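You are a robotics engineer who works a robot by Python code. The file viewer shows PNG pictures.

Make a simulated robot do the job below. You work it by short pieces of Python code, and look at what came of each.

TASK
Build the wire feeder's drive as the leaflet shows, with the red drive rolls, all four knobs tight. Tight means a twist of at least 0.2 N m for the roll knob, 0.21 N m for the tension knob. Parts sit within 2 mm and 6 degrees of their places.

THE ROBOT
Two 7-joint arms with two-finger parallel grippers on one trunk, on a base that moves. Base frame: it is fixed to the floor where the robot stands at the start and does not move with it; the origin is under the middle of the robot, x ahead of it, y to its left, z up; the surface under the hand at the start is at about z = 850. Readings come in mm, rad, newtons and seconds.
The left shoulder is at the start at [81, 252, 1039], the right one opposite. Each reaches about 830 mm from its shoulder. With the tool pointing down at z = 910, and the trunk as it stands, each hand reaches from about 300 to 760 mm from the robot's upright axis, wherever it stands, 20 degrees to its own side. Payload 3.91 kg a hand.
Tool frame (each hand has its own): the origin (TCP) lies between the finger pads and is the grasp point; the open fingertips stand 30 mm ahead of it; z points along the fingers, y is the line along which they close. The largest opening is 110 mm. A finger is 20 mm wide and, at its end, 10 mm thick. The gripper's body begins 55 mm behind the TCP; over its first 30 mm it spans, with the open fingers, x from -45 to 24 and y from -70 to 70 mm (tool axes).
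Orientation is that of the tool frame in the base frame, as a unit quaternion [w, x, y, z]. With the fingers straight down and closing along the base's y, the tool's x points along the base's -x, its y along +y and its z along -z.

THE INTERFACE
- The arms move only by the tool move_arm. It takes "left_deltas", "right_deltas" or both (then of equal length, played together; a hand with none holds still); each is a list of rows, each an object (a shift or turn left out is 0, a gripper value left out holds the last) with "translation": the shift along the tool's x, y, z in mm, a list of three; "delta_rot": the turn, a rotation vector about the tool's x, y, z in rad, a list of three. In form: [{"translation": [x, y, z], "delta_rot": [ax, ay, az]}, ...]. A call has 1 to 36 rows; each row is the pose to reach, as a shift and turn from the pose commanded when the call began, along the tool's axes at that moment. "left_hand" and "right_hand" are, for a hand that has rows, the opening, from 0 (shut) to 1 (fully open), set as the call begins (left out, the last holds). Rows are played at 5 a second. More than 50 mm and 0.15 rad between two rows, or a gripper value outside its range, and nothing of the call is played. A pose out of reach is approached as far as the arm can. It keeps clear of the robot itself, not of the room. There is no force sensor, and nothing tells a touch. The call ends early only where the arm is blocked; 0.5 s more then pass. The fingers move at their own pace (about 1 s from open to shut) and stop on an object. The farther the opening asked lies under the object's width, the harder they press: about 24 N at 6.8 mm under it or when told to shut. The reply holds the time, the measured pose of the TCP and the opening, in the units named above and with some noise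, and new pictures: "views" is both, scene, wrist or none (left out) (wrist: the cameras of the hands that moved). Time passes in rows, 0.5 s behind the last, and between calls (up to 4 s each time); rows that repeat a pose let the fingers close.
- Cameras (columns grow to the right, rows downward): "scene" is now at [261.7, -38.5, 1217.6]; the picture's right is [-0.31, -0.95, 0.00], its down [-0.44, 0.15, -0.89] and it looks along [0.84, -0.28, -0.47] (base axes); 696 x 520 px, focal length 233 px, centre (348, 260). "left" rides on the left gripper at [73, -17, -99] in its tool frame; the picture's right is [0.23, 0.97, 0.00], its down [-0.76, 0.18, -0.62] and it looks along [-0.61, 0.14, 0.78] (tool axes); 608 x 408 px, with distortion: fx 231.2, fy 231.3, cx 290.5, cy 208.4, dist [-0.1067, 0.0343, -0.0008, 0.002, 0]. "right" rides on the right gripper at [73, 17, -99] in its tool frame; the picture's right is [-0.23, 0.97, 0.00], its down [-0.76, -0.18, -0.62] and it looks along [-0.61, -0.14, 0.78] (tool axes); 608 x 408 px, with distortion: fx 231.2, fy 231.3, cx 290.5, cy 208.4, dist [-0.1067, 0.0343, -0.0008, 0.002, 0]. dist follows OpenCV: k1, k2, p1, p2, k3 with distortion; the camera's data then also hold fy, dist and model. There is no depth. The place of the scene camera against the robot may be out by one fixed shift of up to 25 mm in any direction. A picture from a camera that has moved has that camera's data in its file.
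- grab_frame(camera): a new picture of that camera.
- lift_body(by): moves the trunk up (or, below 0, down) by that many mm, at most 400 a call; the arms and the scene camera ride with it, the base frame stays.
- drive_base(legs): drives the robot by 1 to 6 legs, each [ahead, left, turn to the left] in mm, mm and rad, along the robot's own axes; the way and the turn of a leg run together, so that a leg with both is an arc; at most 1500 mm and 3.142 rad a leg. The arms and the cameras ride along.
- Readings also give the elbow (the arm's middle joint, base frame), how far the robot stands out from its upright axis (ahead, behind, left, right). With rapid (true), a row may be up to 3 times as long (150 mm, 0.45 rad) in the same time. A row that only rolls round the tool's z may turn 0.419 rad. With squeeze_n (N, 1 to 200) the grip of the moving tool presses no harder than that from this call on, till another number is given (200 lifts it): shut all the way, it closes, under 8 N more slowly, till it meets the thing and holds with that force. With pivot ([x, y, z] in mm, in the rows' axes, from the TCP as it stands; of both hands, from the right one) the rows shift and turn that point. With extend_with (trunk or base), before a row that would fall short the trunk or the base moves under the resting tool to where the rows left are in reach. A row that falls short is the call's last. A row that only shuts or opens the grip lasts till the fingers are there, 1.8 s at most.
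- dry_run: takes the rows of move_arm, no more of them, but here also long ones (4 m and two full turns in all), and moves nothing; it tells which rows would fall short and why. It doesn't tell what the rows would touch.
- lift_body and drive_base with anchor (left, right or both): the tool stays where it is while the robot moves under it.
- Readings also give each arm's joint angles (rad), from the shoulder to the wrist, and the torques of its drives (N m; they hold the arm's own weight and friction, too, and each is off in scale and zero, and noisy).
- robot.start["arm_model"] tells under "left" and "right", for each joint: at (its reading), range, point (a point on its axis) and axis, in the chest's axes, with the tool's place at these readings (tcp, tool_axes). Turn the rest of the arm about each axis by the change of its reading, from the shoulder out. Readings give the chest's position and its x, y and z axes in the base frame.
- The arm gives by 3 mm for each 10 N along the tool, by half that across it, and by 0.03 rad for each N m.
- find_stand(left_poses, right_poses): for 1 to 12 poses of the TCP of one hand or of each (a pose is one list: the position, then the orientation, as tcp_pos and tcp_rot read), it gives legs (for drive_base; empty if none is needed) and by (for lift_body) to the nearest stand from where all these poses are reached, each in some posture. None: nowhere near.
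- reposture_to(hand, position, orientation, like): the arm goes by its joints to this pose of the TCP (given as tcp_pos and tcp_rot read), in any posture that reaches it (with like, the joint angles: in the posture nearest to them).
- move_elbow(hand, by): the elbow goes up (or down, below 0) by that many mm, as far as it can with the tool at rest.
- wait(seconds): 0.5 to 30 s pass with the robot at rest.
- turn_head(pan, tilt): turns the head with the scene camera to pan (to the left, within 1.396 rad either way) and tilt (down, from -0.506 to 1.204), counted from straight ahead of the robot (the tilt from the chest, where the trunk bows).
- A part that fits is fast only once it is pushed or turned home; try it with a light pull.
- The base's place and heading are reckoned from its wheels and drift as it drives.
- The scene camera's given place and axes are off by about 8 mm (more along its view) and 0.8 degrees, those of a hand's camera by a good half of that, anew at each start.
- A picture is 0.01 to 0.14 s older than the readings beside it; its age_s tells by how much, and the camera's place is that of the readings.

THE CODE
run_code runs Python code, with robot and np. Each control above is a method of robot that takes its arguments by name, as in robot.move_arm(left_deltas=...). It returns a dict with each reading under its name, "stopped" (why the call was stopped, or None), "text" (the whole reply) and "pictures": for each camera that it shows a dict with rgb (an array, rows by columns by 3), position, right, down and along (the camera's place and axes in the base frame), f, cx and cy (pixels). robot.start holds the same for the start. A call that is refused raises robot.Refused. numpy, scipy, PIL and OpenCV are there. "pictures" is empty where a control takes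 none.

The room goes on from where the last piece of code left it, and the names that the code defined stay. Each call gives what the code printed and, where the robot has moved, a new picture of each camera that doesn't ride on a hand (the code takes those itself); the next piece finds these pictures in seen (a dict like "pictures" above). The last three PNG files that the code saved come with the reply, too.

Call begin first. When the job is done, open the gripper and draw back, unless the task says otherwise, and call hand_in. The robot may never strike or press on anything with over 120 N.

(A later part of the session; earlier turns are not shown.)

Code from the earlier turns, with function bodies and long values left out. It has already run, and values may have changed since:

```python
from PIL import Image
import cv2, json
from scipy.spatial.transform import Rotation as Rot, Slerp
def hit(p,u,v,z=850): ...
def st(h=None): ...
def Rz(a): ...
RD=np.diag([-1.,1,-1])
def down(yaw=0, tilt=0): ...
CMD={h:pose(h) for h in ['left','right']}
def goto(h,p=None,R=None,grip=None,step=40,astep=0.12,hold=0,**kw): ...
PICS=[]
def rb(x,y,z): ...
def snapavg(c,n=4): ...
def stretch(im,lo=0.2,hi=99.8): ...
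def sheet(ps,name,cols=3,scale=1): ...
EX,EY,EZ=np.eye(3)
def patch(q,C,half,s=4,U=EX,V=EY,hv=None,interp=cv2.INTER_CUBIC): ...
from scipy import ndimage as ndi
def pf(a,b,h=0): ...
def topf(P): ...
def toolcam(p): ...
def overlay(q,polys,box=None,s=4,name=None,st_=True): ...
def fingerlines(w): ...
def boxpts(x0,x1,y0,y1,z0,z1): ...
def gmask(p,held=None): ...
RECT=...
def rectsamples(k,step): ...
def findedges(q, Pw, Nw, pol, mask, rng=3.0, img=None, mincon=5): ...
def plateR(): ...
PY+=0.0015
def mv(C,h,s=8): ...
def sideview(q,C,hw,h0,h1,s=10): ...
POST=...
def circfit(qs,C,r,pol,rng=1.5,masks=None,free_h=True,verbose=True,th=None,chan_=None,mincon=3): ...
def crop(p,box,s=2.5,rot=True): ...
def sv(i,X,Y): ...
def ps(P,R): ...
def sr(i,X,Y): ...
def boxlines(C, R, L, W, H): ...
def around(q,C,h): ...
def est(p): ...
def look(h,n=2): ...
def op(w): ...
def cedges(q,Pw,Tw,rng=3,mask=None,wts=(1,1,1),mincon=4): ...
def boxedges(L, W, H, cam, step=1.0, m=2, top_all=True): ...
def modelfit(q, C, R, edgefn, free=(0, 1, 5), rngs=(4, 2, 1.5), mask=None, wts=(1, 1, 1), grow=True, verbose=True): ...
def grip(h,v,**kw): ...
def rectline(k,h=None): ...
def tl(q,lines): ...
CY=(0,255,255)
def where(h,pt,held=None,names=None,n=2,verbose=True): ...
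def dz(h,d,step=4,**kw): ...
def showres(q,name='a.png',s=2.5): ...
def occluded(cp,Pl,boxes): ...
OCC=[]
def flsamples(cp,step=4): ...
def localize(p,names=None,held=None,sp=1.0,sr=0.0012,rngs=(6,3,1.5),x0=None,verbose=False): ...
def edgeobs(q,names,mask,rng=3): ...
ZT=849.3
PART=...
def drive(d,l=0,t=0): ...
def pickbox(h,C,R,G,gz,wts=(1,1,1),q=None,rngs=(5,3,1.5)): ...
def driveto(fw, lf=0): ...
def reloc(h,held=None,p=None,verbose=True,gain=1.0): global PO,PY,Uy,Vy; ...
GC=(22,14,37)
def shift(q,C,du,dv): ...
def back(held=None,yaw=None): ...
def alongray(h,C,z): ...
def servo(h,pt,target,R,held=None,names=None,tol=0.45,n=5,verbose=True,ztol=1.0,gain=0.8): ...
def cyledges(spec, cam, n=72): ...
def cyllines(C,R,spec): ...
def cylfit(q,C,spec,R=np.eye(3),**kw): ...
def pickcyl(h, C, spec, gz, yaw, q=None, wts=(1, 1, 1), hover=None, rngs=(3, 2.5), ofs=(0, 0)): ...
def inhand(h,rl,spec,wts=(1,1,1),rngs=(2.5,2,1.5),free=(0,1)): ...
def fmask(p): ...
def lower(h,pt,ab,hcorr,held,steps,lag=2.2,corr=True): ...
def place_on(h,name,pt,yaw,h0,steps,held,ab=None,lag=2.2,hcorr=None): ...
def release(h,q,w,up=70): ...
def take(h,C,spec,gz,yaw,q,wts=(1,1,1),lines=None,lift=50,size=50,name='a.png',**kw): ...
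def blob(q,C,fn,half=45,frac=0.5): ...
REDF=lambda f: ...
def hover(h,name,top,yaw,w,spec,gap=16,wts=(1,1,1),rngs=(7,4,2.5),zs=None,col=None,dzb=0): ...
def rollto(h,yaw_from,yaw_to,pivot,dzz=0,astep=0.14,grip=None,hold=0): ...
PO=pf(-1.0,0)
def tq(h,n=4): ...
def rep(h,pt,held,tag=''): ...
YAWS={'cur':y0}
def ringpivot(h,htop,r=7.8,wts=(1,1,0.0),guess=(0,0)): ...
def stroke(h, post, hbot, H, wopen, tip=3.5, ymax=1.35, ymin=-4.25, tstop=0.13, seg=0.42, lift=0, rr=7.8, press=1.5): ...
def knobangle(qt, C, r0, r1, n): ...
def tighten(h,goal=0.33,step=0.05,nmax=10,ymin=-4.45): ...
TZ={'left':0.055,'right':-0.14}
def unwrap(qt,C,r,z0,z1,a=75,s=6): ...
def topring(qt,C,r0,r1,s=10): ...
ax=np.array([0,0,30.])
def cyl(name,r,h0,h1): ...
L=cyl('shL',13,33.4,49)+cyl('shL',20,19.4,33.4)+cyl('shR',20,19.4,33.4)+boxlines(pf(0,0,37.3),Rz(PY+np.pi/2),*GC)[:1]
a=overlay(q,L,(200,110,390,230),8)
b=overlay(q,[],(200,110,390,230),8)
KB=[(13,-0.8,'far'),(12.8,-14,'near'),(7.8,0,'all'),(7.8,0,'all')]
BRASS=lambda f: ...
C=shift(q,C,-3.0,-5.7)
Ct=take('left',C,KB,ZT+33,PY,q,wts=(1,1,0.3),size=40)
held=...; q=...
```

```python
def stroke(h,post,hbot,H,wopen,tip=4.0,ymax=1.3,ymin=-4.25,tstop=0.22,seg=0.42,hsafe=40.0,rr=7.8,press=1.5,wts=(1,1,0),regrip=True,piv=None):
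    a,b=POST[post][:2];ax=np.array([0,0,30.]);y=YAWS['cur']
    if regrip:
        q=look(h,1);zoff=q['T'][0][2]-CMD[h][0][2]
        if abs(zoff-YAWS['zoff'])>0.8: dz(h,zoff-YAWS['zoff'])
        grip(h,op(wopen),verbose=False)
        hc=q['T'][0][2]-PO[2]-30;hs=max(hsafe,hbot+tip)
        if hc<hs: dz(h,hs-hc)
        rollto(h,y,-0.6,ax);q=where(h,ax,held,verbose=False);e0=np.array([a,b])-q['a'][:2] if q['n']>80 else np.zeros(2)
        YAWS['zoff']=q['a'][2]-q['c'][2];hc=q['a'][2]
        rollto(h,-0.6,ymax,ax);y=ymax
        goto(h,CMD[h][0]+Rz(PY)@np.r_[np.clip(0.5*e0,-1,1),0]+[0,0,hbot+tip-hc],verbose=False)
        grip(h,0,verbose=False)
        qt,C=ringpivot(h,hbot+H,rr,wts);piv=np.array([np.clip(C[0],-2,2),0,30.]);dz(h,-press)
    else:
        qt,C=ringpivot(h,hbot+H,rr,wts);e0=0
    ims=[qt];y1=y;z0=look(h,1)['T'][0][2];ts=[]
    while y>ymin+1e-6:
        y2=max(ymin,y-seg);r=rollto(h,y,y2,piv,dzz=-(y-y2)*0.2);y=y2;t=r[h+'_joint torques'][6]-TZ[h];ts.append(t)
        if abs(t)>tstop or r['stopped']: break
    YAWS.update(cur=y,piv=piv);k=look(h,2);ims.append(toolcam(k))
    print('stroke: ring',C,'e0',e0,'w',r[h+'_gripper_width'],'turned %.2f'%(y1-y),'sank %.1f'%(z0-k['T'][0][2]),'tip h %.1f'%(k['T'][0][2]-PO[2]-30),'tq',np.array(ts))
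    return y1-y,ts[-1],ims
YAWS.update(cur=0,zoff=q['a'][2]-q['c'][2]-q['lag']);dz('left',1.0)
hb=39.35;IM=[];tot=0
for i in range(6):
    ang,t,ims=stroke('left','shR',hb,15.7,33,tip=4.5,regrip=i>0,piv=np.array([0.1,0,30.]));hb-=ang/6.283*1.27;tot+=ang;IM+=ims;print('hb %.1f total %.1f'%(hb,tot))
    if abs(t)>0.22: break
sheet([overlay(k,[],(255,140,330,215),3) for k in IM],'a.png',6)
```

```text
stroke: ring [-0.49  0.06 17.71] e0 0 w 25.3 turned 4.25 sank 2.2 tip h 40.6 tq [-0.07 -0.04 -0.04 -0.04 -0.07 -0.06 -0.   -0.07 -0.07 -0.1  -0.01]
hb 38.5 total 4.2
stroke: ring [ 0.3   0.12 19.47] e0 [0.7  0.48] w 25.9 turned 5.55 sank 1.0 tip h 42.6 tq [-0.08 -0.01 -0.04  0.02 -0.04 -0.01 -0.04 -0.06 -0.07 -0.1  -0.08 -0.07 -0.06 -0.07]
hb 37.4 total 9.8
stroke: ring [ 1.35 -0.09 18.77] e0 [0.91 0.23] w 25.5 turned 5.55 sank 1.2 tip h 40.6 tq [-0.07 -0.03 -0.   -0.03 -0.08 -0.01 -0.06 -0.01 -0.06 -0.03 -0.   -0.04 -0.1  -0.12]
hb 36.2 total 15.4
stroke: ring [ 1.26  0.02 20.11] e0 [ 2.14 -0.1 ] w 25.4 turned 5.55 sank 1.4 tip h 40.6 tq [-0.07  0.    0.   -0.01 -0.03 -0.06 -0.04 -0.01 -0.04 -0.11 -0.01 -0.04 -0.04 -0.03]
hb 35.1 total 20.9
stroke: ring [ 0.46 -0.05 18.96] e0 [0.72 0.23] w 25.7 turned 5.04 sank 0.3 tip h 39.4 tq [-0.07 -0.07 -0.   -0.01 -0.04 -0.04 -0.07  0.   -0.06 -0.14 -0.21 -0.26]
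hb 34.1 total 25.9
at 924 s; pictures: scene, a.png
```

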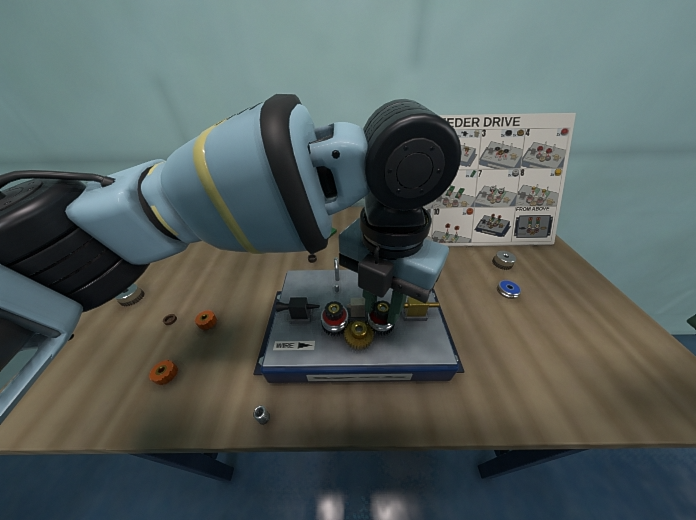

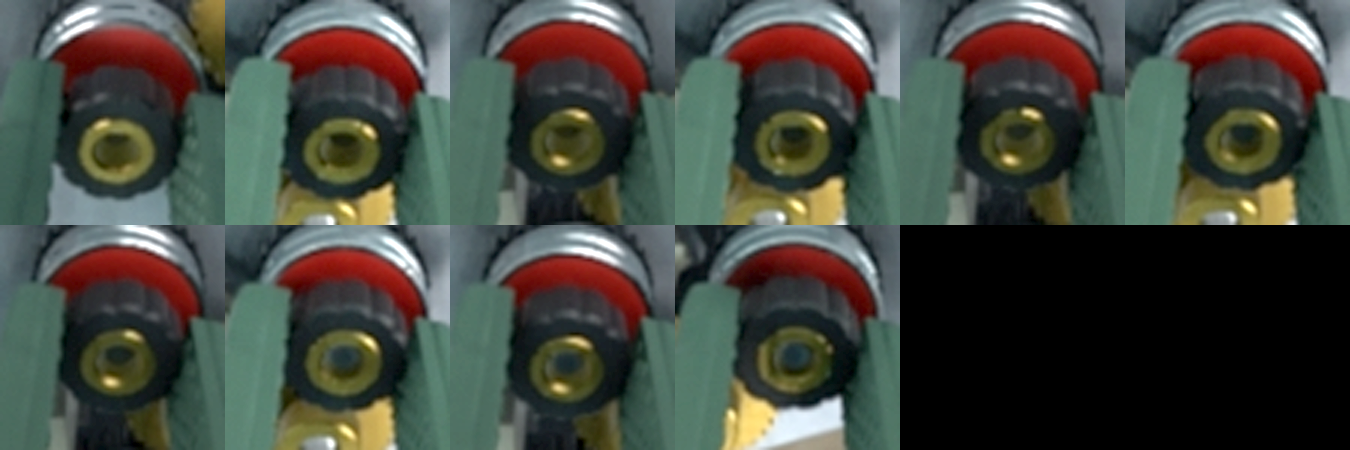

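```python
def finish(h,post,htop,tip,wopen,y=1.25,n=9,step=0.12,hsafe=41,rr=7.8,r=13,wts=(1,1,0),name='a.png',gain=110.):
    a,b=POST[post][:2];ax=np.array([0,0,30.])
    q=look(h,1);zoff=q['T'][0][2]-CMD[h][0][2]
    if abs(zoff-YAWS['zoff'])>0.8: dz(h,zoff-YAWS['zoff'])
    grip(h,op(wopen),verbose=False);hc=q['T'][0][2]-PO[2]-30
    if hc<hsafe: dz(h,hsafe-hc)
    rollto(h,YAWS['cur'],-0.6,ax);q=where(h,ax,held,verbose=False);e=np.array([a,b,tip])-q['a'];e[:2]=np.clip(0.6*e[:2],-1,1)
    rollto(h,-0.6,y,ax);goto(h,CMD[h][0]+Rz(PY)@e,verbose=False);grip(h,0,verbose=False)
    qt,C=ringpivot(h,htop,rr,wts);piv=np.array([np.clip(C[0],-2,2),0,30]);rows=[];ts=[];print('ring',C)
    for i in range(n):
        if i: r_=rollto(h,y,y-step,piv);y-=step;ts.append(r_[h+'_joint torques'][6]-TZ[h])
        qt,C=ringpivot(h,htop,rr,wts);rows.append(topring(qt,C,r-3,r+2.5)[:55])
    YAWS.update(cur=y,piv=piv);print('tq',np.array(ts))
    Image.fromarray((255*(np.clip(np.vstack(rows)/gain,0,1))**0.7).astype(np.uint8)).resize((1440,55*n)).save(name)
finish('left','shR',49.6,37.0,33,n=11)
```

```text
ring [-0.4   0.1  16.84]
tq [-0.17 -0.11 -0.26 -0.24 -0.3  -0.33 -0.4  -0.38 -0.33 -0.36]
at 948 s; pictures: scene, a.png
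```

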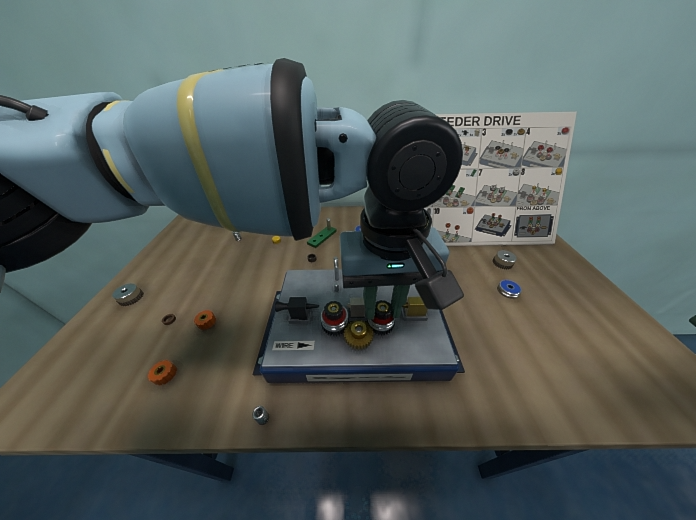

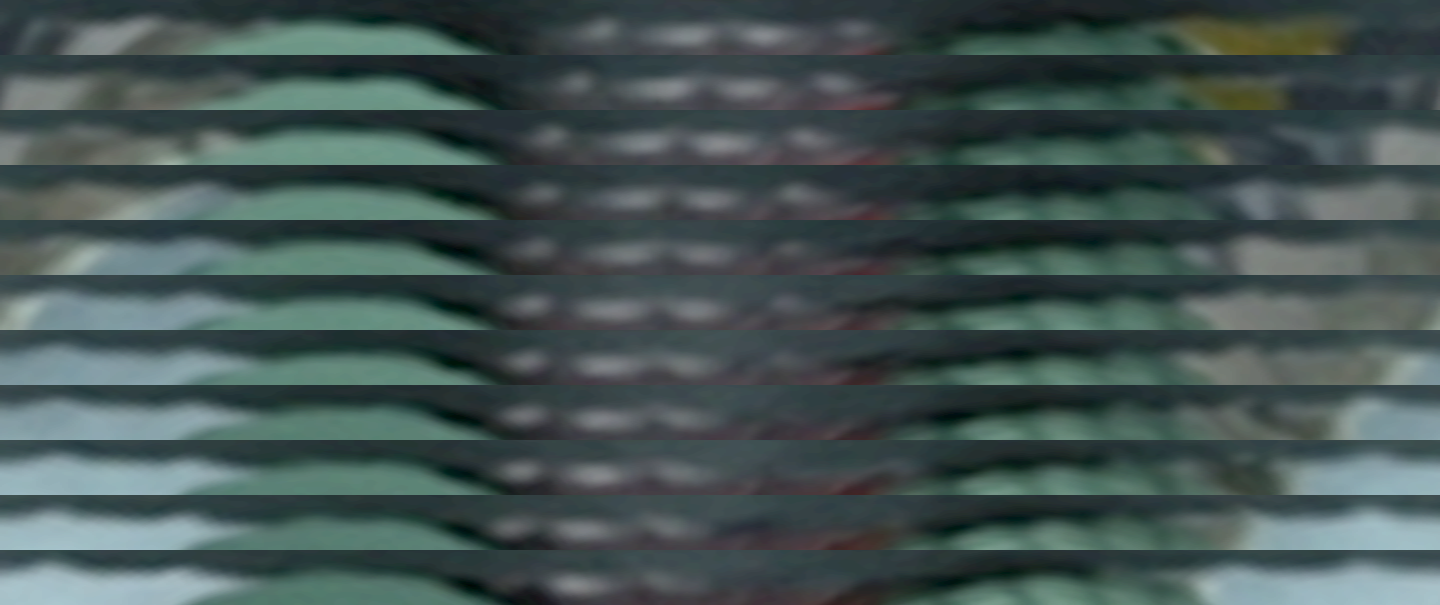

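```python
grip('left',op(31),verbose=False);dz('left',30,step=8);dz('left',45,step=20)
OCC.append(([-34,-49,33],[-7,-21,50]))
goto('left',rb(470,260,1030),down(PY-0.5),grip=op(50))
driveto(170)
def armguess(n):
    p=pf(*PART[n+'pin']);k=pf(*PART[n+'h2']);d=(k-p)[:2];d/=np.linalg.norm(d)
    C=np.r_[(p[:2]+d*34.6+k[:2]-d*27.1)/2,ZT+9];return C,np.arctan2(d[1],d[0])
Ca,ya=armguess('arm2');print(Ca,ya)
goto('left',[Ca[0],Ca[1],1000],down(ya-np.pi));goto('left',[Ca[0],Ca[1],930],down(ya-np.pi),step=30)
q=look('left',3);st('left')
im,ok,A,B=patch(q,Ca,65,8,Rz(ya)@EX,-(Rz(ya)@EY),hv=30);im=np.ascontiguousarray(stretch(im))
for a in range(-60,61,10): cv2.line(im,((a+65)*8,0),((a+65)*8,15),(255,255,0));cv2.putText(im,str(a),((a+65)*8+2,28),0,0.4,(255,255,0))
for b in range(-20,21,10): cv2.line(im,(0,(30-b)*8),(15,(30-b)*8),(255,255,0))
Image.fromarray(im).save('a.png')
```

```text
left at [ 395.8 -116.  1029.7] err [-0.29  0.08 -0.3 ] aerr 0.004 w 50.5 t 953.2
base [59.2, -328.9, -0.159] None []
[ 654.08 -328.67  858.3 ] 2.38486047696457
left at [ 653.2 -329.  1000.5] err [-0.88 -0.33  0.5 ] aerr 0.005 w 50.5 t 957.8
left at [ 653.  -329.1  929. ] err [-1.08 -0.43 -1.  ] aerr 0.002 w 50.5 t 958.8
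left [652.9, -329.1, 929.4] [0.0, 0.37, 0.929, 0.0] w 50.5 q [2.225, 0.337, -1.571, 1.337, 1.655, -1.623, 0.401] elb [502.7, -61.7, 1100.6]
t 959.3 base [59.6, -329.0, -0.159] stopped None
at 959 s; pictures: scene, a.png
```

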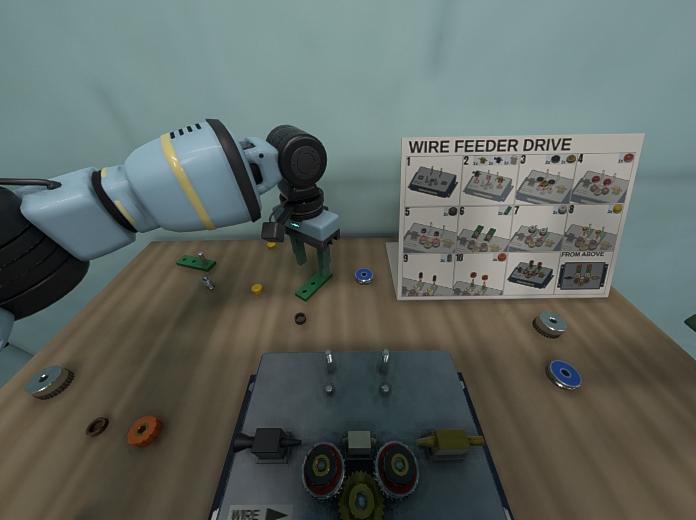

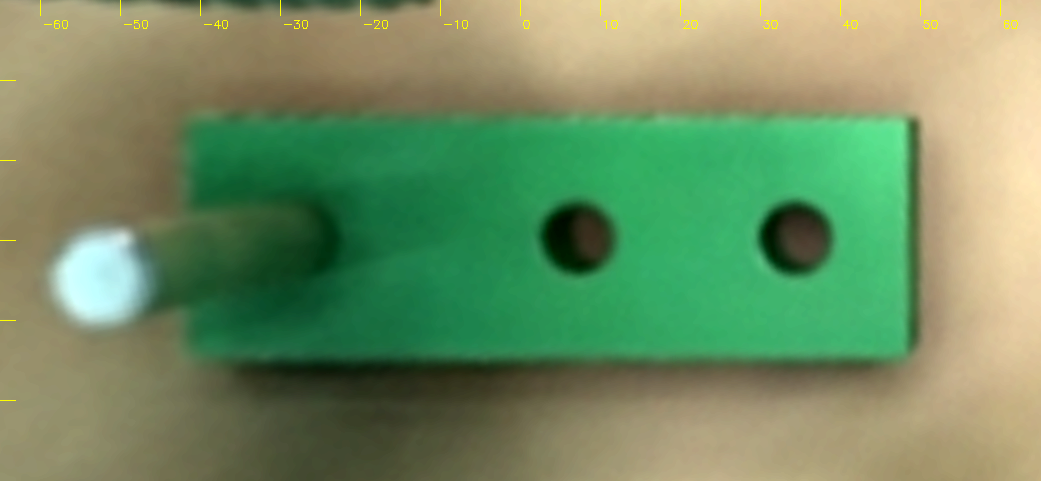

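```python
def armedges(cam):
    P=[];T=[];th=np.linspace(0,2*np.pi,36,endpoint=False)
    for x in(0,27.15):
        P+=list(np.c_[x+4.5*np.cos(th),4.5*np.sin(th),0*th]);T+=list(np.c_[-np.sin(th),np.cos(th),0*th])
    for s in(-1,1):
        for x in np.arange(-45,39,2.5): P.append([x,s*15,0 if s*cam[1]<15 else -9]);T.append([1,0,0])
    return np.array(P,float),np.array(T,float)
def armlines(C,R):
    return boxlines(C+R@[-4,0,0],R,90.6,30,9)[:1]+cyllines(C,R,[(4.5,0,0)])+cyllines(C+R@[27.15,0,0],R,[(4.5,0,0)])+cyllines(C+R@[-35,0,0],R,[(5,0,0),(5,31,0)])
def pickarm(C,R,q,rev=True):
    h='left';gz=ZT+32
    for z in[ZT+52,gz,gz]:
        C,R=modelfit(q,C,R,armedges,mask=gmask(q),wts=(1,0.6,0.3),rngs=(3,2,1.5))
        yaw=np.arctan2(R[1,0],R[0,0]);Tp,Tr=q['T'];off=CMD[h][0]-Tp
        rl=Tr.T@(C-Tp)
        if abs(CMD[h][0][2]-gz)<3 and np.abs(rl[:2]).max()<1.2: break
        ye=Rot.from_matrix(down(yaw-np.pi*rev)@Tr.T).as_rotvec()[2]
        goto(h,[C[0]+off[0],C[1]+off[1],z+0.6*off[2]],Rz(ye)@CMD[h][1],step=12,verbose=False);q=look(h)
    C,R=modelfit(q,C,R,armedges,mask=gmask(q),wts=(1,0.6,0.3),rngs=(3,2,1.5));Tp,Tr=q['T'];rl=Tr.T@(C-Tp);print('in tool',rl,'tip %.1f'%(Tp[2]-30-ZT))
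    if np.abs(rl[:2]).max()>3: print('NOT gripped');return None,None
    grip(h,0);dz(h,50,step=15);p=look(h,3);qt=toolcam(p);C0=rl.copy();C0[1]=0
    Ct,Rt=modelfit(qt,C0,RD@Rz(np.pi*rev),armedges,mask=fmask(p),wts=(1,0.6,0.3),rngs=(3,2,1.5))
    C6,R6=modelfit(qt,Ct,Rt,armedges,free=(0,1,2,4,5),mask=fmask(p),wts=(1,0.6,0.3),rngs=(1.5,1.5));print('pitch check deg',np.degrees(Rot.from_matrix(Rt.T@R6).as_rotvec()))
    sheet([overlay(toolcam(q),armlines(rl,Tr.T@R),(220,85,365,265),4),overlay(qt,armlines(Ct,Rt),(220,85,365,265),4)],'a.png',2)
    return Ct,Rt
Ca=Ca+Rz(ya)@[7.3,0.2,0]
Ct,Rt=pickarm(Ca,Rz(ya),q)
```

```text
fit [ 648.66 -323.72  858.3 ] yaw 2.389 mad 0.07 n 141 bias 0.00
fit [ 649.54 -324.    858.3 ] yaw 2.391 mad 0.10 n 141 bias 0.09
fit [ 649.15 -323.83  858.3 ] yaw 2.389 mad 0.10 n 141 bias 0.06
fit [ 649.15 -323.83  858.3 ] yaw 2.389 mad 0.10 n 141 bias 0.06
in tool [-0.02 -0.65 23.48] tip 2.5
left at [ 649.3 -322.7  881.6] err [-1.65  1.23  0.37] aerr 0.003 w 29.5 t 962.8
fit [ 0.07 -0.02 23.48] yaw 0.008 mad 0.14 n 105 bias -0.14
fit [-0.44  0.1  24.35] yaw 0.011 mad 0.16 n 105 bias -0.02
pitch check deg [ 0.    0.78 -0.17]
at 965 s; pictures: scene, a.png
```

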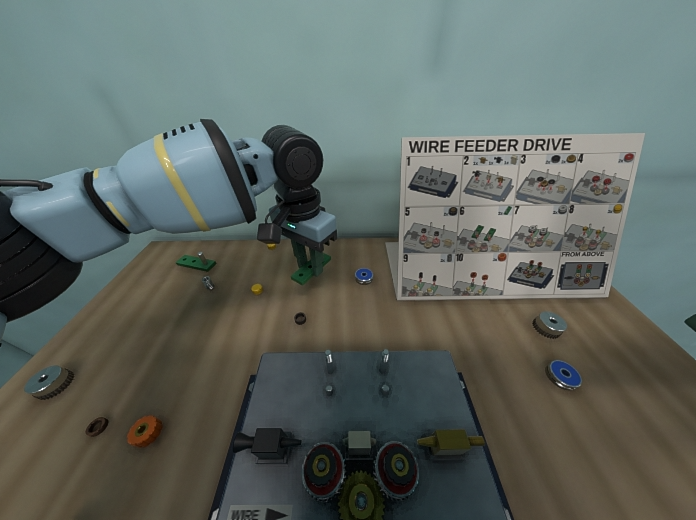

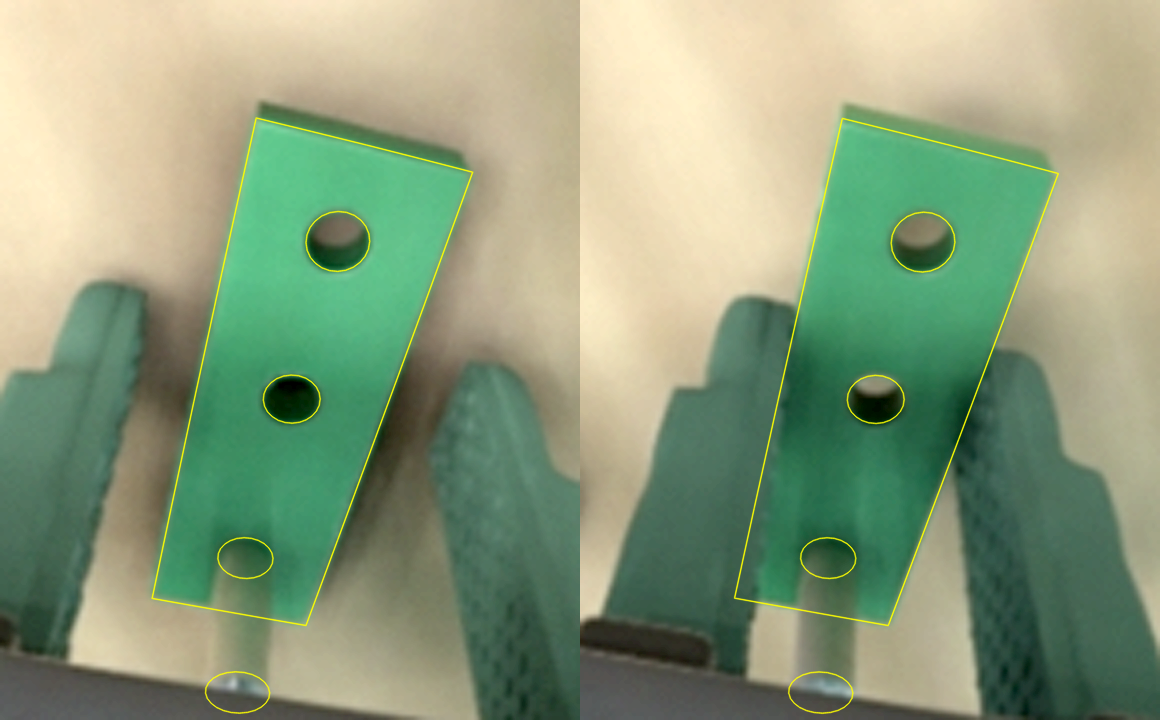

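```python
def armplace(post,Ct,Rt):
    global held
    held=boxpts(-52,44,-16,16,-10,35)
    back(held,PY-1.0)
    goto('left',pf(50,POST[post][1],135),down(PY-2.0),verbose=False)
    goto('left',pf(55,POST[post][1],125),down(PY-np.pi+0.01),verbose=False);reloc('left',held,gain=0.5)
    p=look('left',3);qt=toolcam(p)
    Ct,Rt=modelfit(qt,Ct,Rt,armedges,mask=fmask(p),wts=(1,0.6,0.3),rngs=(3,2,1.5))
    C6,R6=modelfit(qt,Ct,Rt,armedges,free=(0,1,2,4,5),mask=fmask(p),wts=(1,0.6,0.3),rngs=(1.5,1.5));print('pitch check deg',np.degrees(Rot.from_matrix(Rt.T@R6).as_rotvec()))
    pt=Ct+Rt@[27.15,0,-9];Rg=Rz(PY)@Rt.T;tgt=pf(*POST[post][:2],58)
    goto('left',tgt-Rg@pt+[0,0,3],Rg,step=12,verbose=False)
    q,e=servo('left',pt,tgt,Rg,held,tol=0.55)
    Tp,Tr=q['T'];print('middle hole at',topf(Tp+Tr@Ct))
    overlay(q,tl(q,armlines(Ct,Rt))+[(l,CY) for l in cyl(post,4,0,54.5)],(200,60,400,270),4,'a.png')
    return Ct,Rt,pt
dz('left',60,step=25)
Ct,Rt,pt=armplace('stR',Ct,Rt);st('left')
```

```text
base [-114.9, -301.6, -0.165] None []
reloc shift [1.05 0.66 0.42] rot [ 0.1   0.14 -0.14] n 221 / 231 mad 0.07
reloc shift [ 4.96 -0.16  0.05] rot [ 0.11  0.15 -0.3 ] n 55 / 64 mad 0.13
reloc NOT used
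fit [ 0.19  0.1  23.48] yaw 0.002 mad 0.16 n 97 bias -0.37
fit [ 0.74 -0.22 21.73] yaw 0.014 mad 0.07 n 96 bias -0.68
pitch check deg [-0.    2.99 -0.69]
 servo e [-2.02  0.96 -2.99] rot [ 0.01  0.3  -0.29] n 58 / 80 vis-read [ 0.83 -0.44  1.08]
 servo e [-0.05  0.31 -0.39] rot [-0.07  0.22 -0.16] n 62 / 73 vis-read [ 1.05 -0.9  -0.08]
middle hole at [ 55.07 -35.4   67.29]
left [405.8, -411.0, 994.8] [0.0, 0.997, -0.071, 0.002] w 29.5 q [2.269, 0.093, -1.419, 1.328, 1.669, -1.765, -1.868] elb [330.5, -120.8, 1124.4]
t 979.7 base [-115.3, -301.5, -0.165] stopped None
at 980 s; pictures: scene, a.png
```

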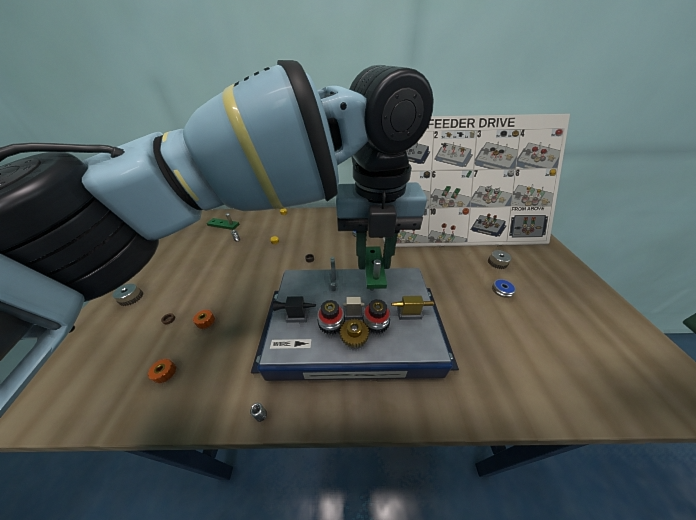

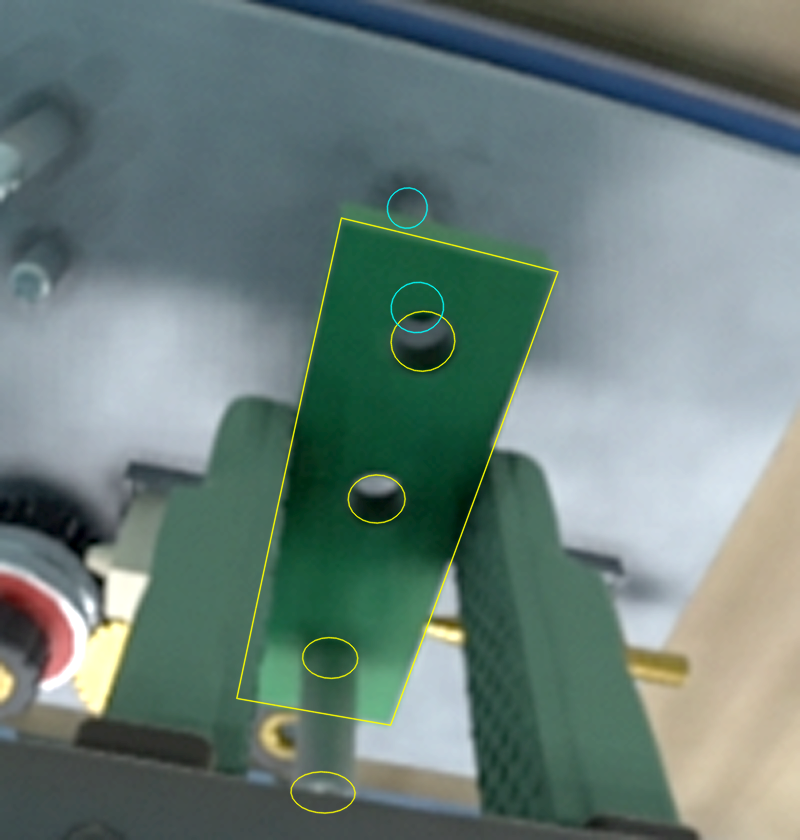

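```python
q=localize(PICS[-1],held=held,verbose=True);showres(q)
# apparent offset of a plate edge seen from outside, in well localised earlier views
PO_now,PY_now=PO.copy(),PY
def outedge(q,j):
    sm=[s for s in rectsamples('plate',5) if s[4]==j];Pl=np.array([s[0] for s in sm],float);Nl=np.array([s[1] for s in sm],float)
    m,n,y,ok=findedges(q,PO+Pl@plateR().T,Nl@plateR().T,1,gmask(q),5,np.asarray(q['rgb']).astype(np.float32)[...,0])
    cp=topf(q['position']);sg=1 if j%2 else -1
    v=[(topf(hit(q,*mm,PO[2]))[j//2]-s[0][j//2])*sg for s,mm,o in zip(sm,m,ok) if o]
    return (cp[j//2]-RECT['plate'][j])*sg/cp[2],(np.median(v) if len(v)>5 else np.nan),np.std(v)
print('now, back edge',outedge(q,1))
for i in[155,276]+list(range(144,154,3))+list(range(196,204,3)):
    k=localize(PICS[i],held=held,sp=8,sr=0.01,rngs=(12,8,4,2,1.5));print(i,k['n'],[np.round(outedge(k,j),2) for j in(0,3) ])
```

```text
loc 339 n 62 / 73 mad 0.17 vis-read [ 1.05 -0.9  -0.08] drot [-0.05 -0.06  0.  ]
now, back edge (np.float64(0.11688763513145453), np.float64(2.1389979706909514), np.float64(0.172508999624637))
155 182 [array([-0.12,  0.09,  0.07]), array([-0.53, -0.19,  0.15])]
276 91 [array([0.98, 1.12, 0.22]), array([-1.05,   nan,   nan])]
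144 97 [array([0.26, 0.29, 0.2 ]), array([-0.69,   nan,  1.92])]
147 90 [array([0.28, 0.3 , 0.2 ]), array([-0.73,   nan,  2.53])]
150 88 [array([ 0.29, -0.09,  0.4 ]), array([-0.78,   nan,  2.15])]
153 89 [array([0.29, 0.  , 0.31]), array([-0.79,   nan,  0.  ])]
196 0 [array([-1.5,  nan,  nan]), array([2.89,  nan,  nan])]
199 0 [array([-1.23,   nan,   nan]), array([2.38,  nan,  nan])]
202 126 [array([0.08, 0.2 , 0.25]), array([-0.61, -0.88,  0.3 ])]
at 980 s; pictures: a.png
```

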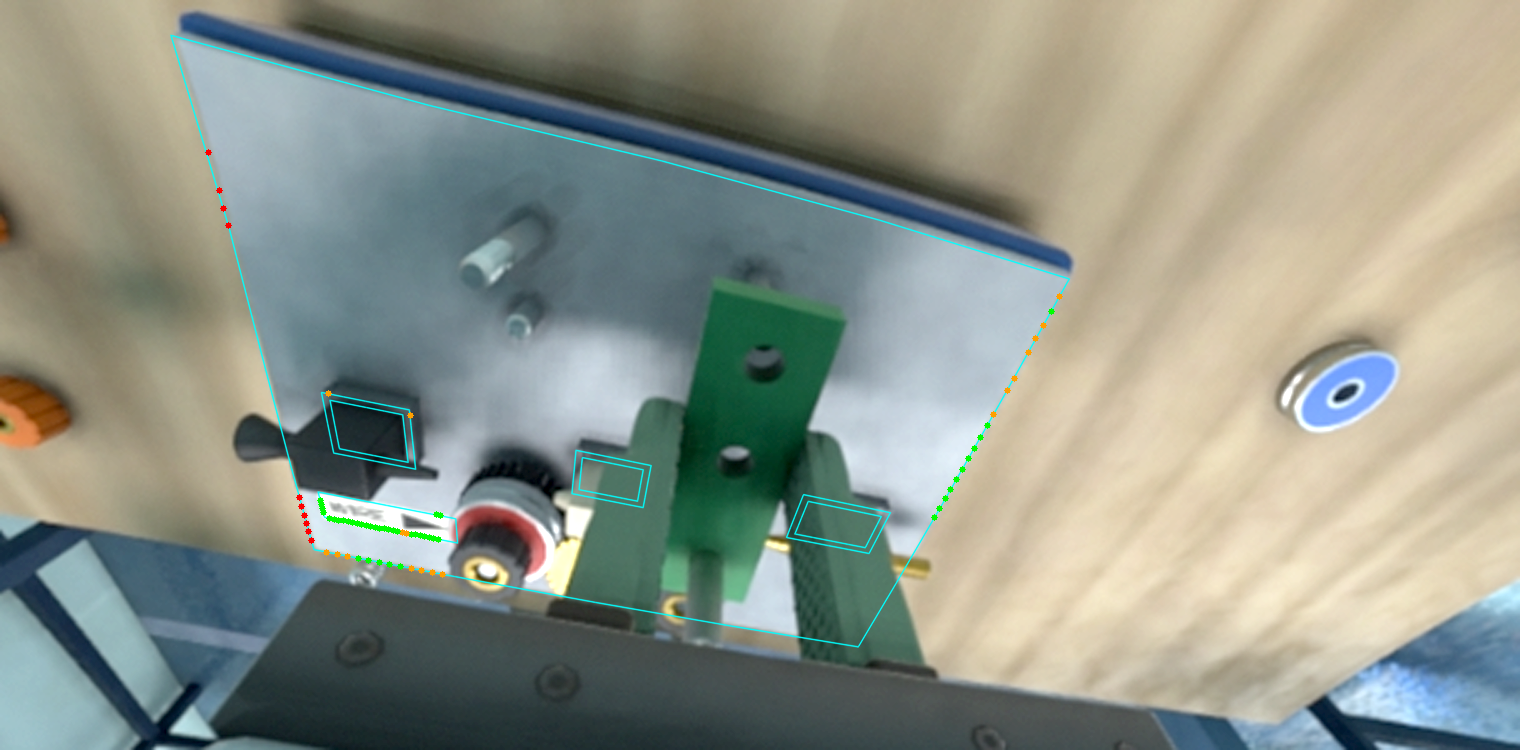

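```python
def edgeobs(q,names,mask,rng=3):
    cp=topf(q['position']);res=[]
    sm0=sum([rectsamples(k,5 if k=='plate' else 2) for k in names if k!='fl'],[])
    outs=lambda s:s[3]=='plate' and (cp-np.array(s[0]))@np.array(s[1])>5
    groups=[([s for s in sm0 if not outs(s)],[0.15,0.45,0.4]),
            ([([s[0][0]+0.1*s[1][0],s[0][1],-1.0],)+tuple(s[1:]) for s in sm0 if outs(s) and s[4]<2],[0.8,0.2,0])]
    if 'fl' in names: groups.append((flsamples(cp),[0.7,0.3,0]))
    for sm,wt in groups:
        if sm and OCC:
            oc=occluded(cp,np.array([s[0] for s in sm],float),OCC);sm=[s for s,k in zip(sm,oc) if not k]
        if not sm: continue
        Pl=np.array([s[0] for s in sm],float);Nl=np.array([s[1] for s in sm],float)
        m,n,y,ok=findedges(q,PO+Pl@plateR().T,Nl@plateR().T,[s[2] for s in sm],mask,rng,np.asarray(q['rgb']).astype(np.float32)@np.array(wt,np.float32))
        res.append(([s for s,o in zip(sm,ok) if o],Pl[ok],m[ok],n[ok],y[ok]))
    if not res: return [],np.zeros((0,3)),np.zeros((0,2)),np.zeros((0,2)),np.zeros(0)
    return (sum([r[0] for r in res],[]),)+tuple(np.concatenate([r[i] for r in res]) for i in range(1,5))
reloc('left',held,p=PICS[-1],gain=0.7)
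q=localize(PICS[-1],held=held,verbose=True);print(topf(q['T'][0]+q['T'][1]@pt))
def postlines():
    L=[]
    for k,(a,b,h) in POST.items():
        if k[:2]=='sh' and k!='shM': L+=cyllines(pf(a,b,49.6),np.eye(3),[(7.8,0,0)])+cyllines(pf(a,b,33.8),np.eye(3),[(17.6,0,0)])
        elif k!='shM': L+=cyllines(pf(a,b,0),np.eye(3),[(4,0,0),(3.2,h,0)])
    return [(l,CY) for l in L]
overlay(q,postlines()+[(rectline('label'),CY),(rectline('plate'),CY)],(110,40,340,250),6,'a.png');
```

```text
reloc shift [-0.01  5.72  0.2 ] rot [-0.88 -0.95 -0.83] n 35 / 96 mad 1.07
reloc NOT used
loc 339 n 62 / 72 mad 0.18 vis-read [ 1.   -0.92 -0.09] drot [-0.05 -0.05 -0.  ]
[ 82.2  -35.33  58.38]
at 980 s; pictures: a.png
```

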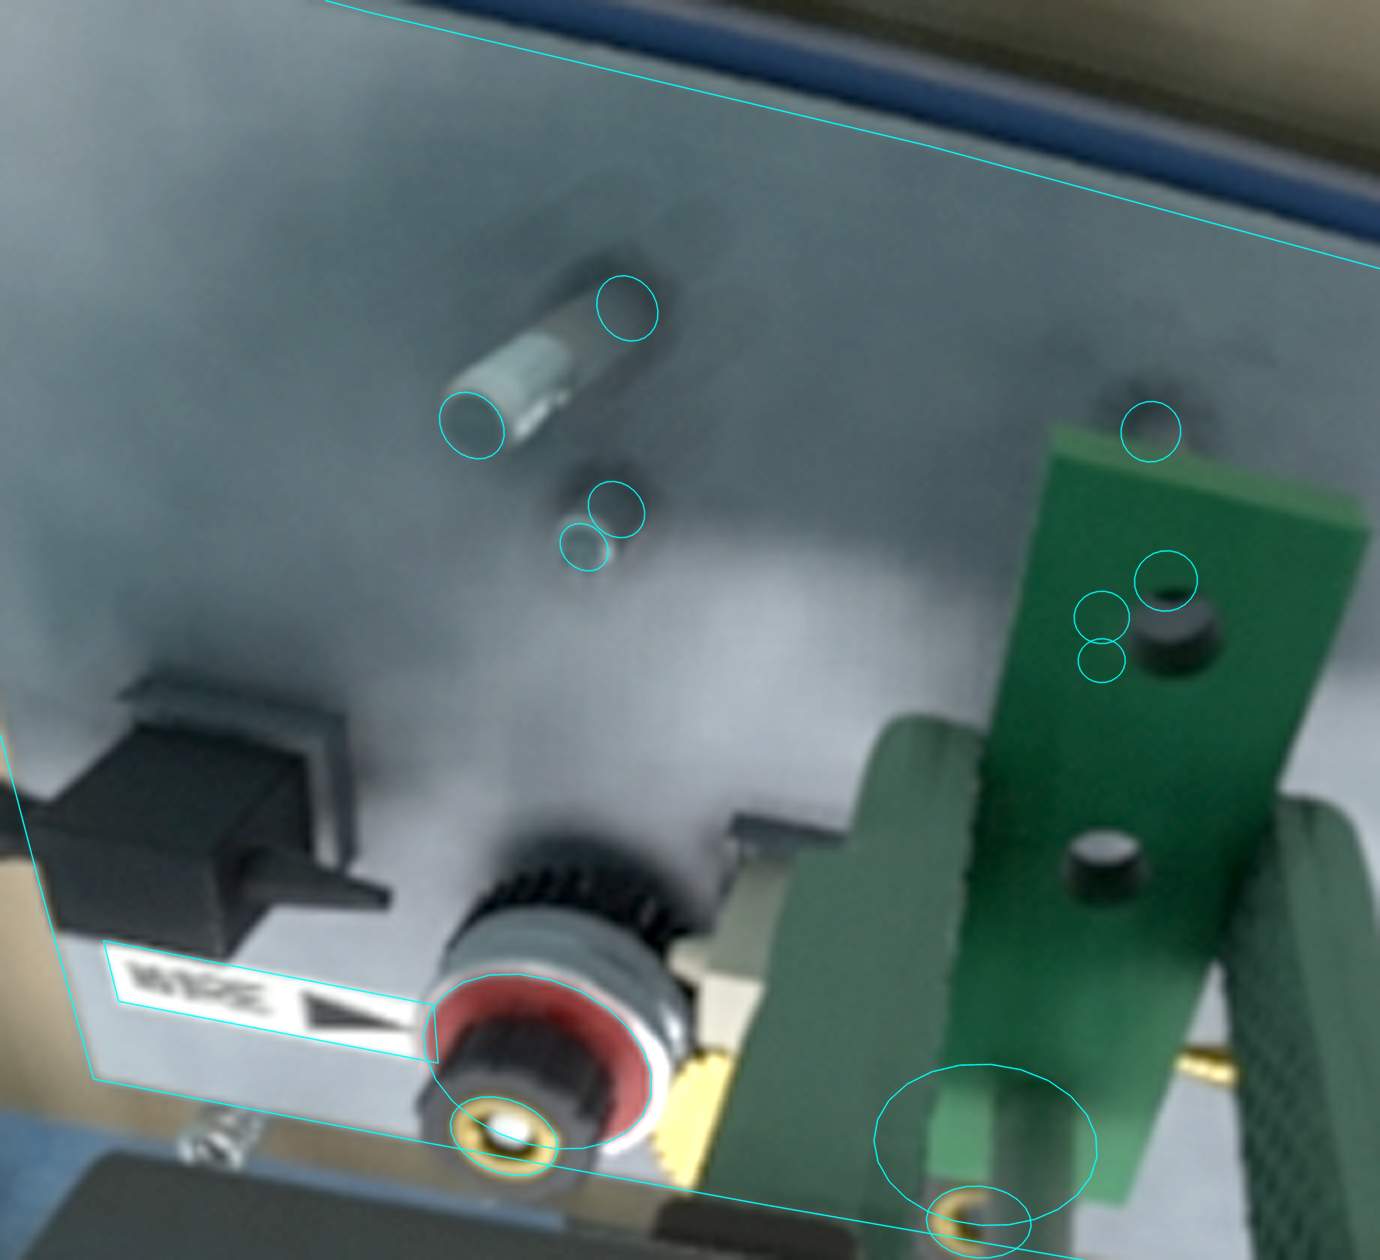

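```python
def edgeobs(q,names,mask,rng=3):
    cp=topf(q['position']);res=[]
    sm0=sum([rectsamples(k,5 if k=='plate' else 2) for k in names if k!='fl'],[])
    outs=lambda s:s[3]=='plate' and (cp-np.array(s[0]))@np.array(s[1])>5
    groups=[([s for s in sm0 if not outs(s)],[0.15,0.45,0.4]),
            ([([s[0][0]+0.1*s[1][0],s[0][1],-1.0],)+tuple(s[1:]) for s in sm0 if outs(s) and s[4]==0],[0.8,0.2,0])]
    if 'fl' in names: groups.append((flsamples(cp),[0.7,0.3,0]))
    for sm,wt in groups:
        if sm and OCC:
            oc=occluded(cp,np.array([s[0] for s in sm],float),OCC);sm=[s for s,k in zip(sm,oc) if not k]
        if not sm: continue
        Pl=np.array([s[0] for s in sm],float);Nl=np.array([s[1] for s in sm],float)
        m,n,y,ok=findedges(q,PO+Pl@plateR().T,Nl@plateR().T,[s[2] for s in sm],mask,rng,np.asarray(q['rgb']).astype(np.float32)@np.array(wt,np.float32))
        res.append(([s for s,o in zip(sm,ok) if o],Pl[ok],m[ok],n[ok],y[ok]))
    if not res: return [],np.zeros((0,3)),np.zeros((0,2)),np.zeros((0,2)),np.zeros(0)
    return (sum([r[0] for r in res],[]),)+tuple(np.concatenate([r[i] for r in res]) for i in range(1,5))
q=lower('left',pt,POST['stR'][:2],55,held,[2.5,2.5,3,5,10,10,7,3,3,4,4,3,2,2],lag=2.5)
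overlay(q,tl(q,armlines(Ct,Rt)),(200,60,400,270),4,'a.png');
```

```text
at [ 82.04 -33.68  56.52] lag 0.6 tq 19.4 7.26 -0.06 -0.07 0.08
 at [ 82.35 -35.03  54.51] lag 1.1 tq 19.53 7.43 -0.05 -0.12 0.07
 at [ 82.38 -35.1   50.92] lag 0.5 tq 19.65 7.77 -0.07 -0.1 0.07
 at [ 82.4  -34.8   46.34] lag 0.9 tq 19.18 7.68 -0.06 -0.11 0.05
 at [ 82.   -34.59  36.29] lag 0.9 tq 19.3 7.65 0.16 -0.11 0.09
 at [ 82.82 -34.27  26.96] lag 1.5 tq 19.35 7.49 -0.07 -0.1 0.02
 at [ 79.09 -34.51  20.11] lag 1.7 tq 19.22 7.42 -0.15 -0.11 0.07
 at [ 80.34 -34.6   16.63] lag 1.2 tq 19.48 7.74 -0.1 -0.09 0.04
 at [ 81.43 -34.58  13.09] lag 0.7 tq 18.8 7.78 0.49 -0.26 0.06
 at [ 82.42 -34.72   8.53] lag 0.1 tq 19.94 7.8 -0.06 -0.07 0.03
 at [ 82.   -34.65   5.25] lag 0.8 tq 19.37 7.72 -0.13 -0.07 0.08
 at [ 81.66 -34.54   1.93] lag 0.5 tq 19.21 7.55 0.0 -0.04 0.06
 at [ 81.72 -34.67   0.96] lag 1.5 tq 17.8 6.51 -0.14 -0.12 0.05
 at [ 81.58 -34.73   0.57] lag 3.1 tq 16.78 5.53 -0.01 0.01 0.08
at 996 s; pictures: scene, a.png
```

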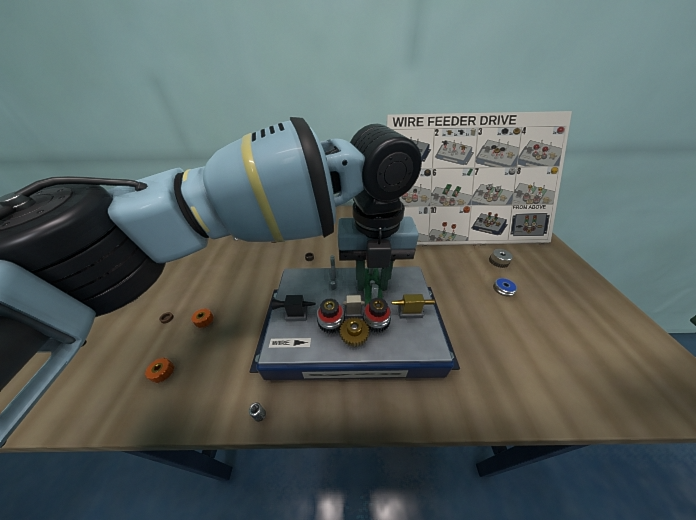

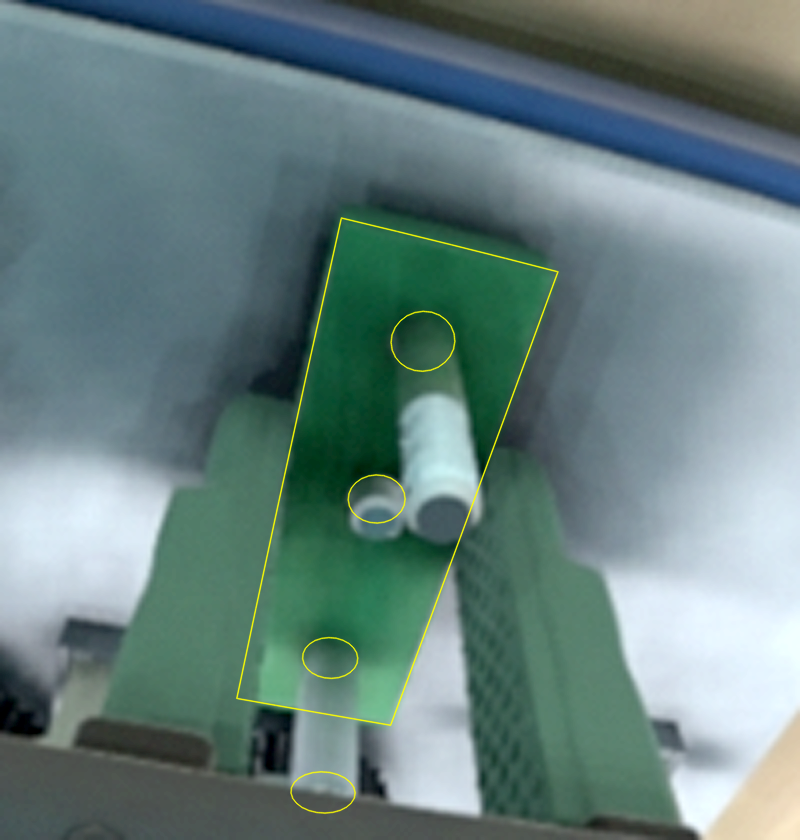

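```python
release('left',q,40,up=95)
OCC.append(([5,-50,0],[97,-20,10]));OCC.append(([15,-40,0],[26,-30,41]))
goto('left',rb(470,260,1040),down(PY-1.85),grip=op(50))
driveto(185,40)
Ca,ya=armguess('arm1');print(Ca,ya)
goto('left',[Ca[0],Ca[1],1000],down(ya-np.pi));goto('left',[Ca[0],Ca[1],930],down(ya-np.pi),step=30)
q=look('left',3);st('left')
def armcoarse(q,C,ya):
    im,ok,A,B=patch(q,C,70,2);f=im.astype(np.float32);g=(f[...,1]-f[...,0])/(f.sum(2)+20)
    m=(g>0.1)&ok;l,n=ndi.label(m);k=ndi.binary_fill_holes(l==np.argmax(np.bincount(l.ravel())[1:])+1)
    hs=k&~m;l2,n2=ndi.label(hs);cs=[np.array([A[l2==i].mean(),B[l2==i].mean(),0]) for i in range(1,n2+1) if 30<(l2==i).sum()/4<100]
    d=Rz(ya)@EX;cs.sort(key=lambda c:c@d);print('holes',cs)
    if len(cs)<2: return C,ya
    v=cs[-1]-cs[-2];return C+cs[-2],ya+np.arctan2(np.cross(d,v)[2],d@v)
Ca,ya=armcoarse(q,Ca,ya)
overlay(q,armlines(Ca,Rz(ya)),around(q,Ca,90),3,'b.png');
```

```text
left at [ 390.9 -123.2 1042.3] err [-0.12 -0.97  2.3 ] aerr 0.008 w 50.5 t 1002.8
base [76.9, -291.9, -0.156] None []
[773.02 -45.69 858.3 ] 1.1442780966795645
left at [ 771.4  -43.2 1000. ] err [-1.62  2.49  0.  ] aerr 0.003 w 50.5 t 1006.9
left at [770.6 -44.5 929.4] err [-2.42  1.19 -0.6 ] aerr 0.003 w 50.5 t 1008.3
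left [770.5, -44.4, 929.3] [-0.001, 0.841, 0.542, 0.001] w 50.5 q [2.183, 0.691, -1.515, 1.082, 1.566, -1.676, -1.447] elb [494.2, 88.0, 1089.6]
t 1008.8 base [77.4, -291.9, -0.156] stopped None
holes []
at 1009 s; pictures: scene, b.png
```

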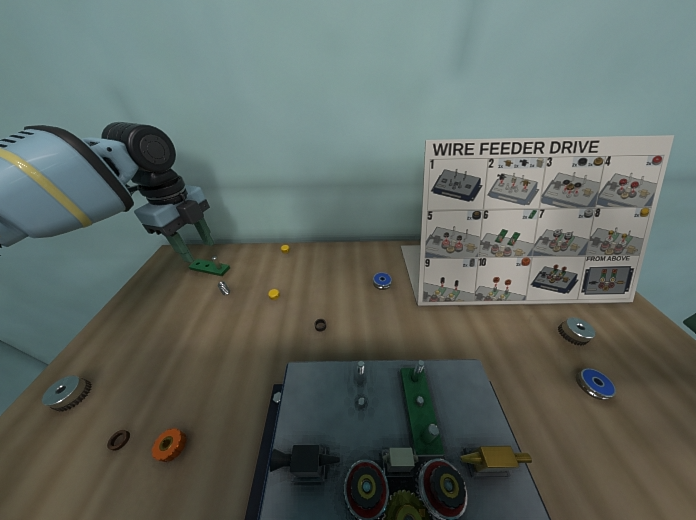

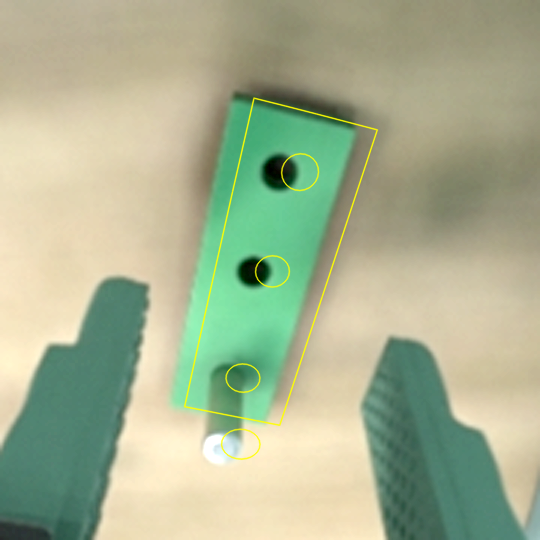

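```python
Ca=shift(q,Ca,-6.4,0)
Ct,Rt=pickarm(Ca,Rz(ya),q)
import shutil;shutil.copy('a.png','b.png')
if Ct is not None:
    dz('left',70,step=25)
    Ct,Rt,pt=armplace('stL',Ct,Rt)
    q=localize(PICS[-1],held=held);overlay(q,postlines()+tl(q,armlines(Ct,Rt))+[(rectline('label'),CY)],(180,50,470,270),4,'a.png')
```

```text
fit [768.2  -44.84 858.3 ] yaw 1.148 mad 0.10 n 141 bias -0.21
fit [767.39 -44.91 858.3 ] yaw 1.144 mad 0.13 n 141 bias -0.16
fit [768.04 -45.84 858.3 ] yaw 1.145 mad 0.15 n 141 bias 0.21
fit [768.04 -45.84 858.3 ] yaw 1.145 mad 0.15 n 141 bias 0.21
in tool [-0.93  0.39 24.14] tip 3.1
left at [769.  -44.6 883.2] err [-1.48  0.81  1.22] aerr 0.003 w 29.7 t 1012.5
fit [-0.77  0.34 24.14] yaw -0.003 mad 0.15 n 105 bias 0.01
fit [ 0.26 -0.08 21.77] yaw 0.007 mad 0.12 n 106 bias -0.39
pitch check deg [ 0.    2.54 -0.53]
base [-106.8, -296.3, -0.163] None []
reloc shift [0.57 0.1  1.  ] rot [ 0.13  0.18 -0.05] n 213 / 227 mad 0.08
reloc shift [16.28  1.84 -1.31] rot [ 0.27  2.72 -2.24] n 60 / 84 mad 0.22
reloc NOT used
fit [-0.81  0.47 24.14] yaw -0.005 mad 0.17 n 102 bias -0.11
fit [ 0.73 -0.22 20.43] yaw 0.010 mad 0.11 n 99 bias -0.67
pitch check deg [ 0.    3.8  -0.85]
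 servo e [-0.29  0.8  -2.72] rot [-0.02  0.15 -0.12] n 86 / 106 vis-read [ 0.75 -1.25 -0.1 ]
 servo e [ 6.26  0.73 -2.35] rot [-0.03 -0.05 -0.22] n 51 / 88 vis-read [-6.45 -2.06  2.5 ]
 servo e [-5.35 -0.46  1.82] rot [ 0.06  0.15 -0.23] n 91 / 103 vis-read [-0.1  -0.39  0.42]
 servo e [-0.73 -0.12  0.89] rot [-0.07  0.16 -0.18] n 87 / 102 vis-read [ 0.2  -0.48  0.01]
 servo e [ 0.03 -0.13 -0.69] rot [-0.01  0.16 -0.13] n 85 / 104 vis-read [ 0.67 -0.41 -0.28]
middle hole at [54.99 35.07 67.61]
at 1034 s; pictures: scene, b.png, a.png
```

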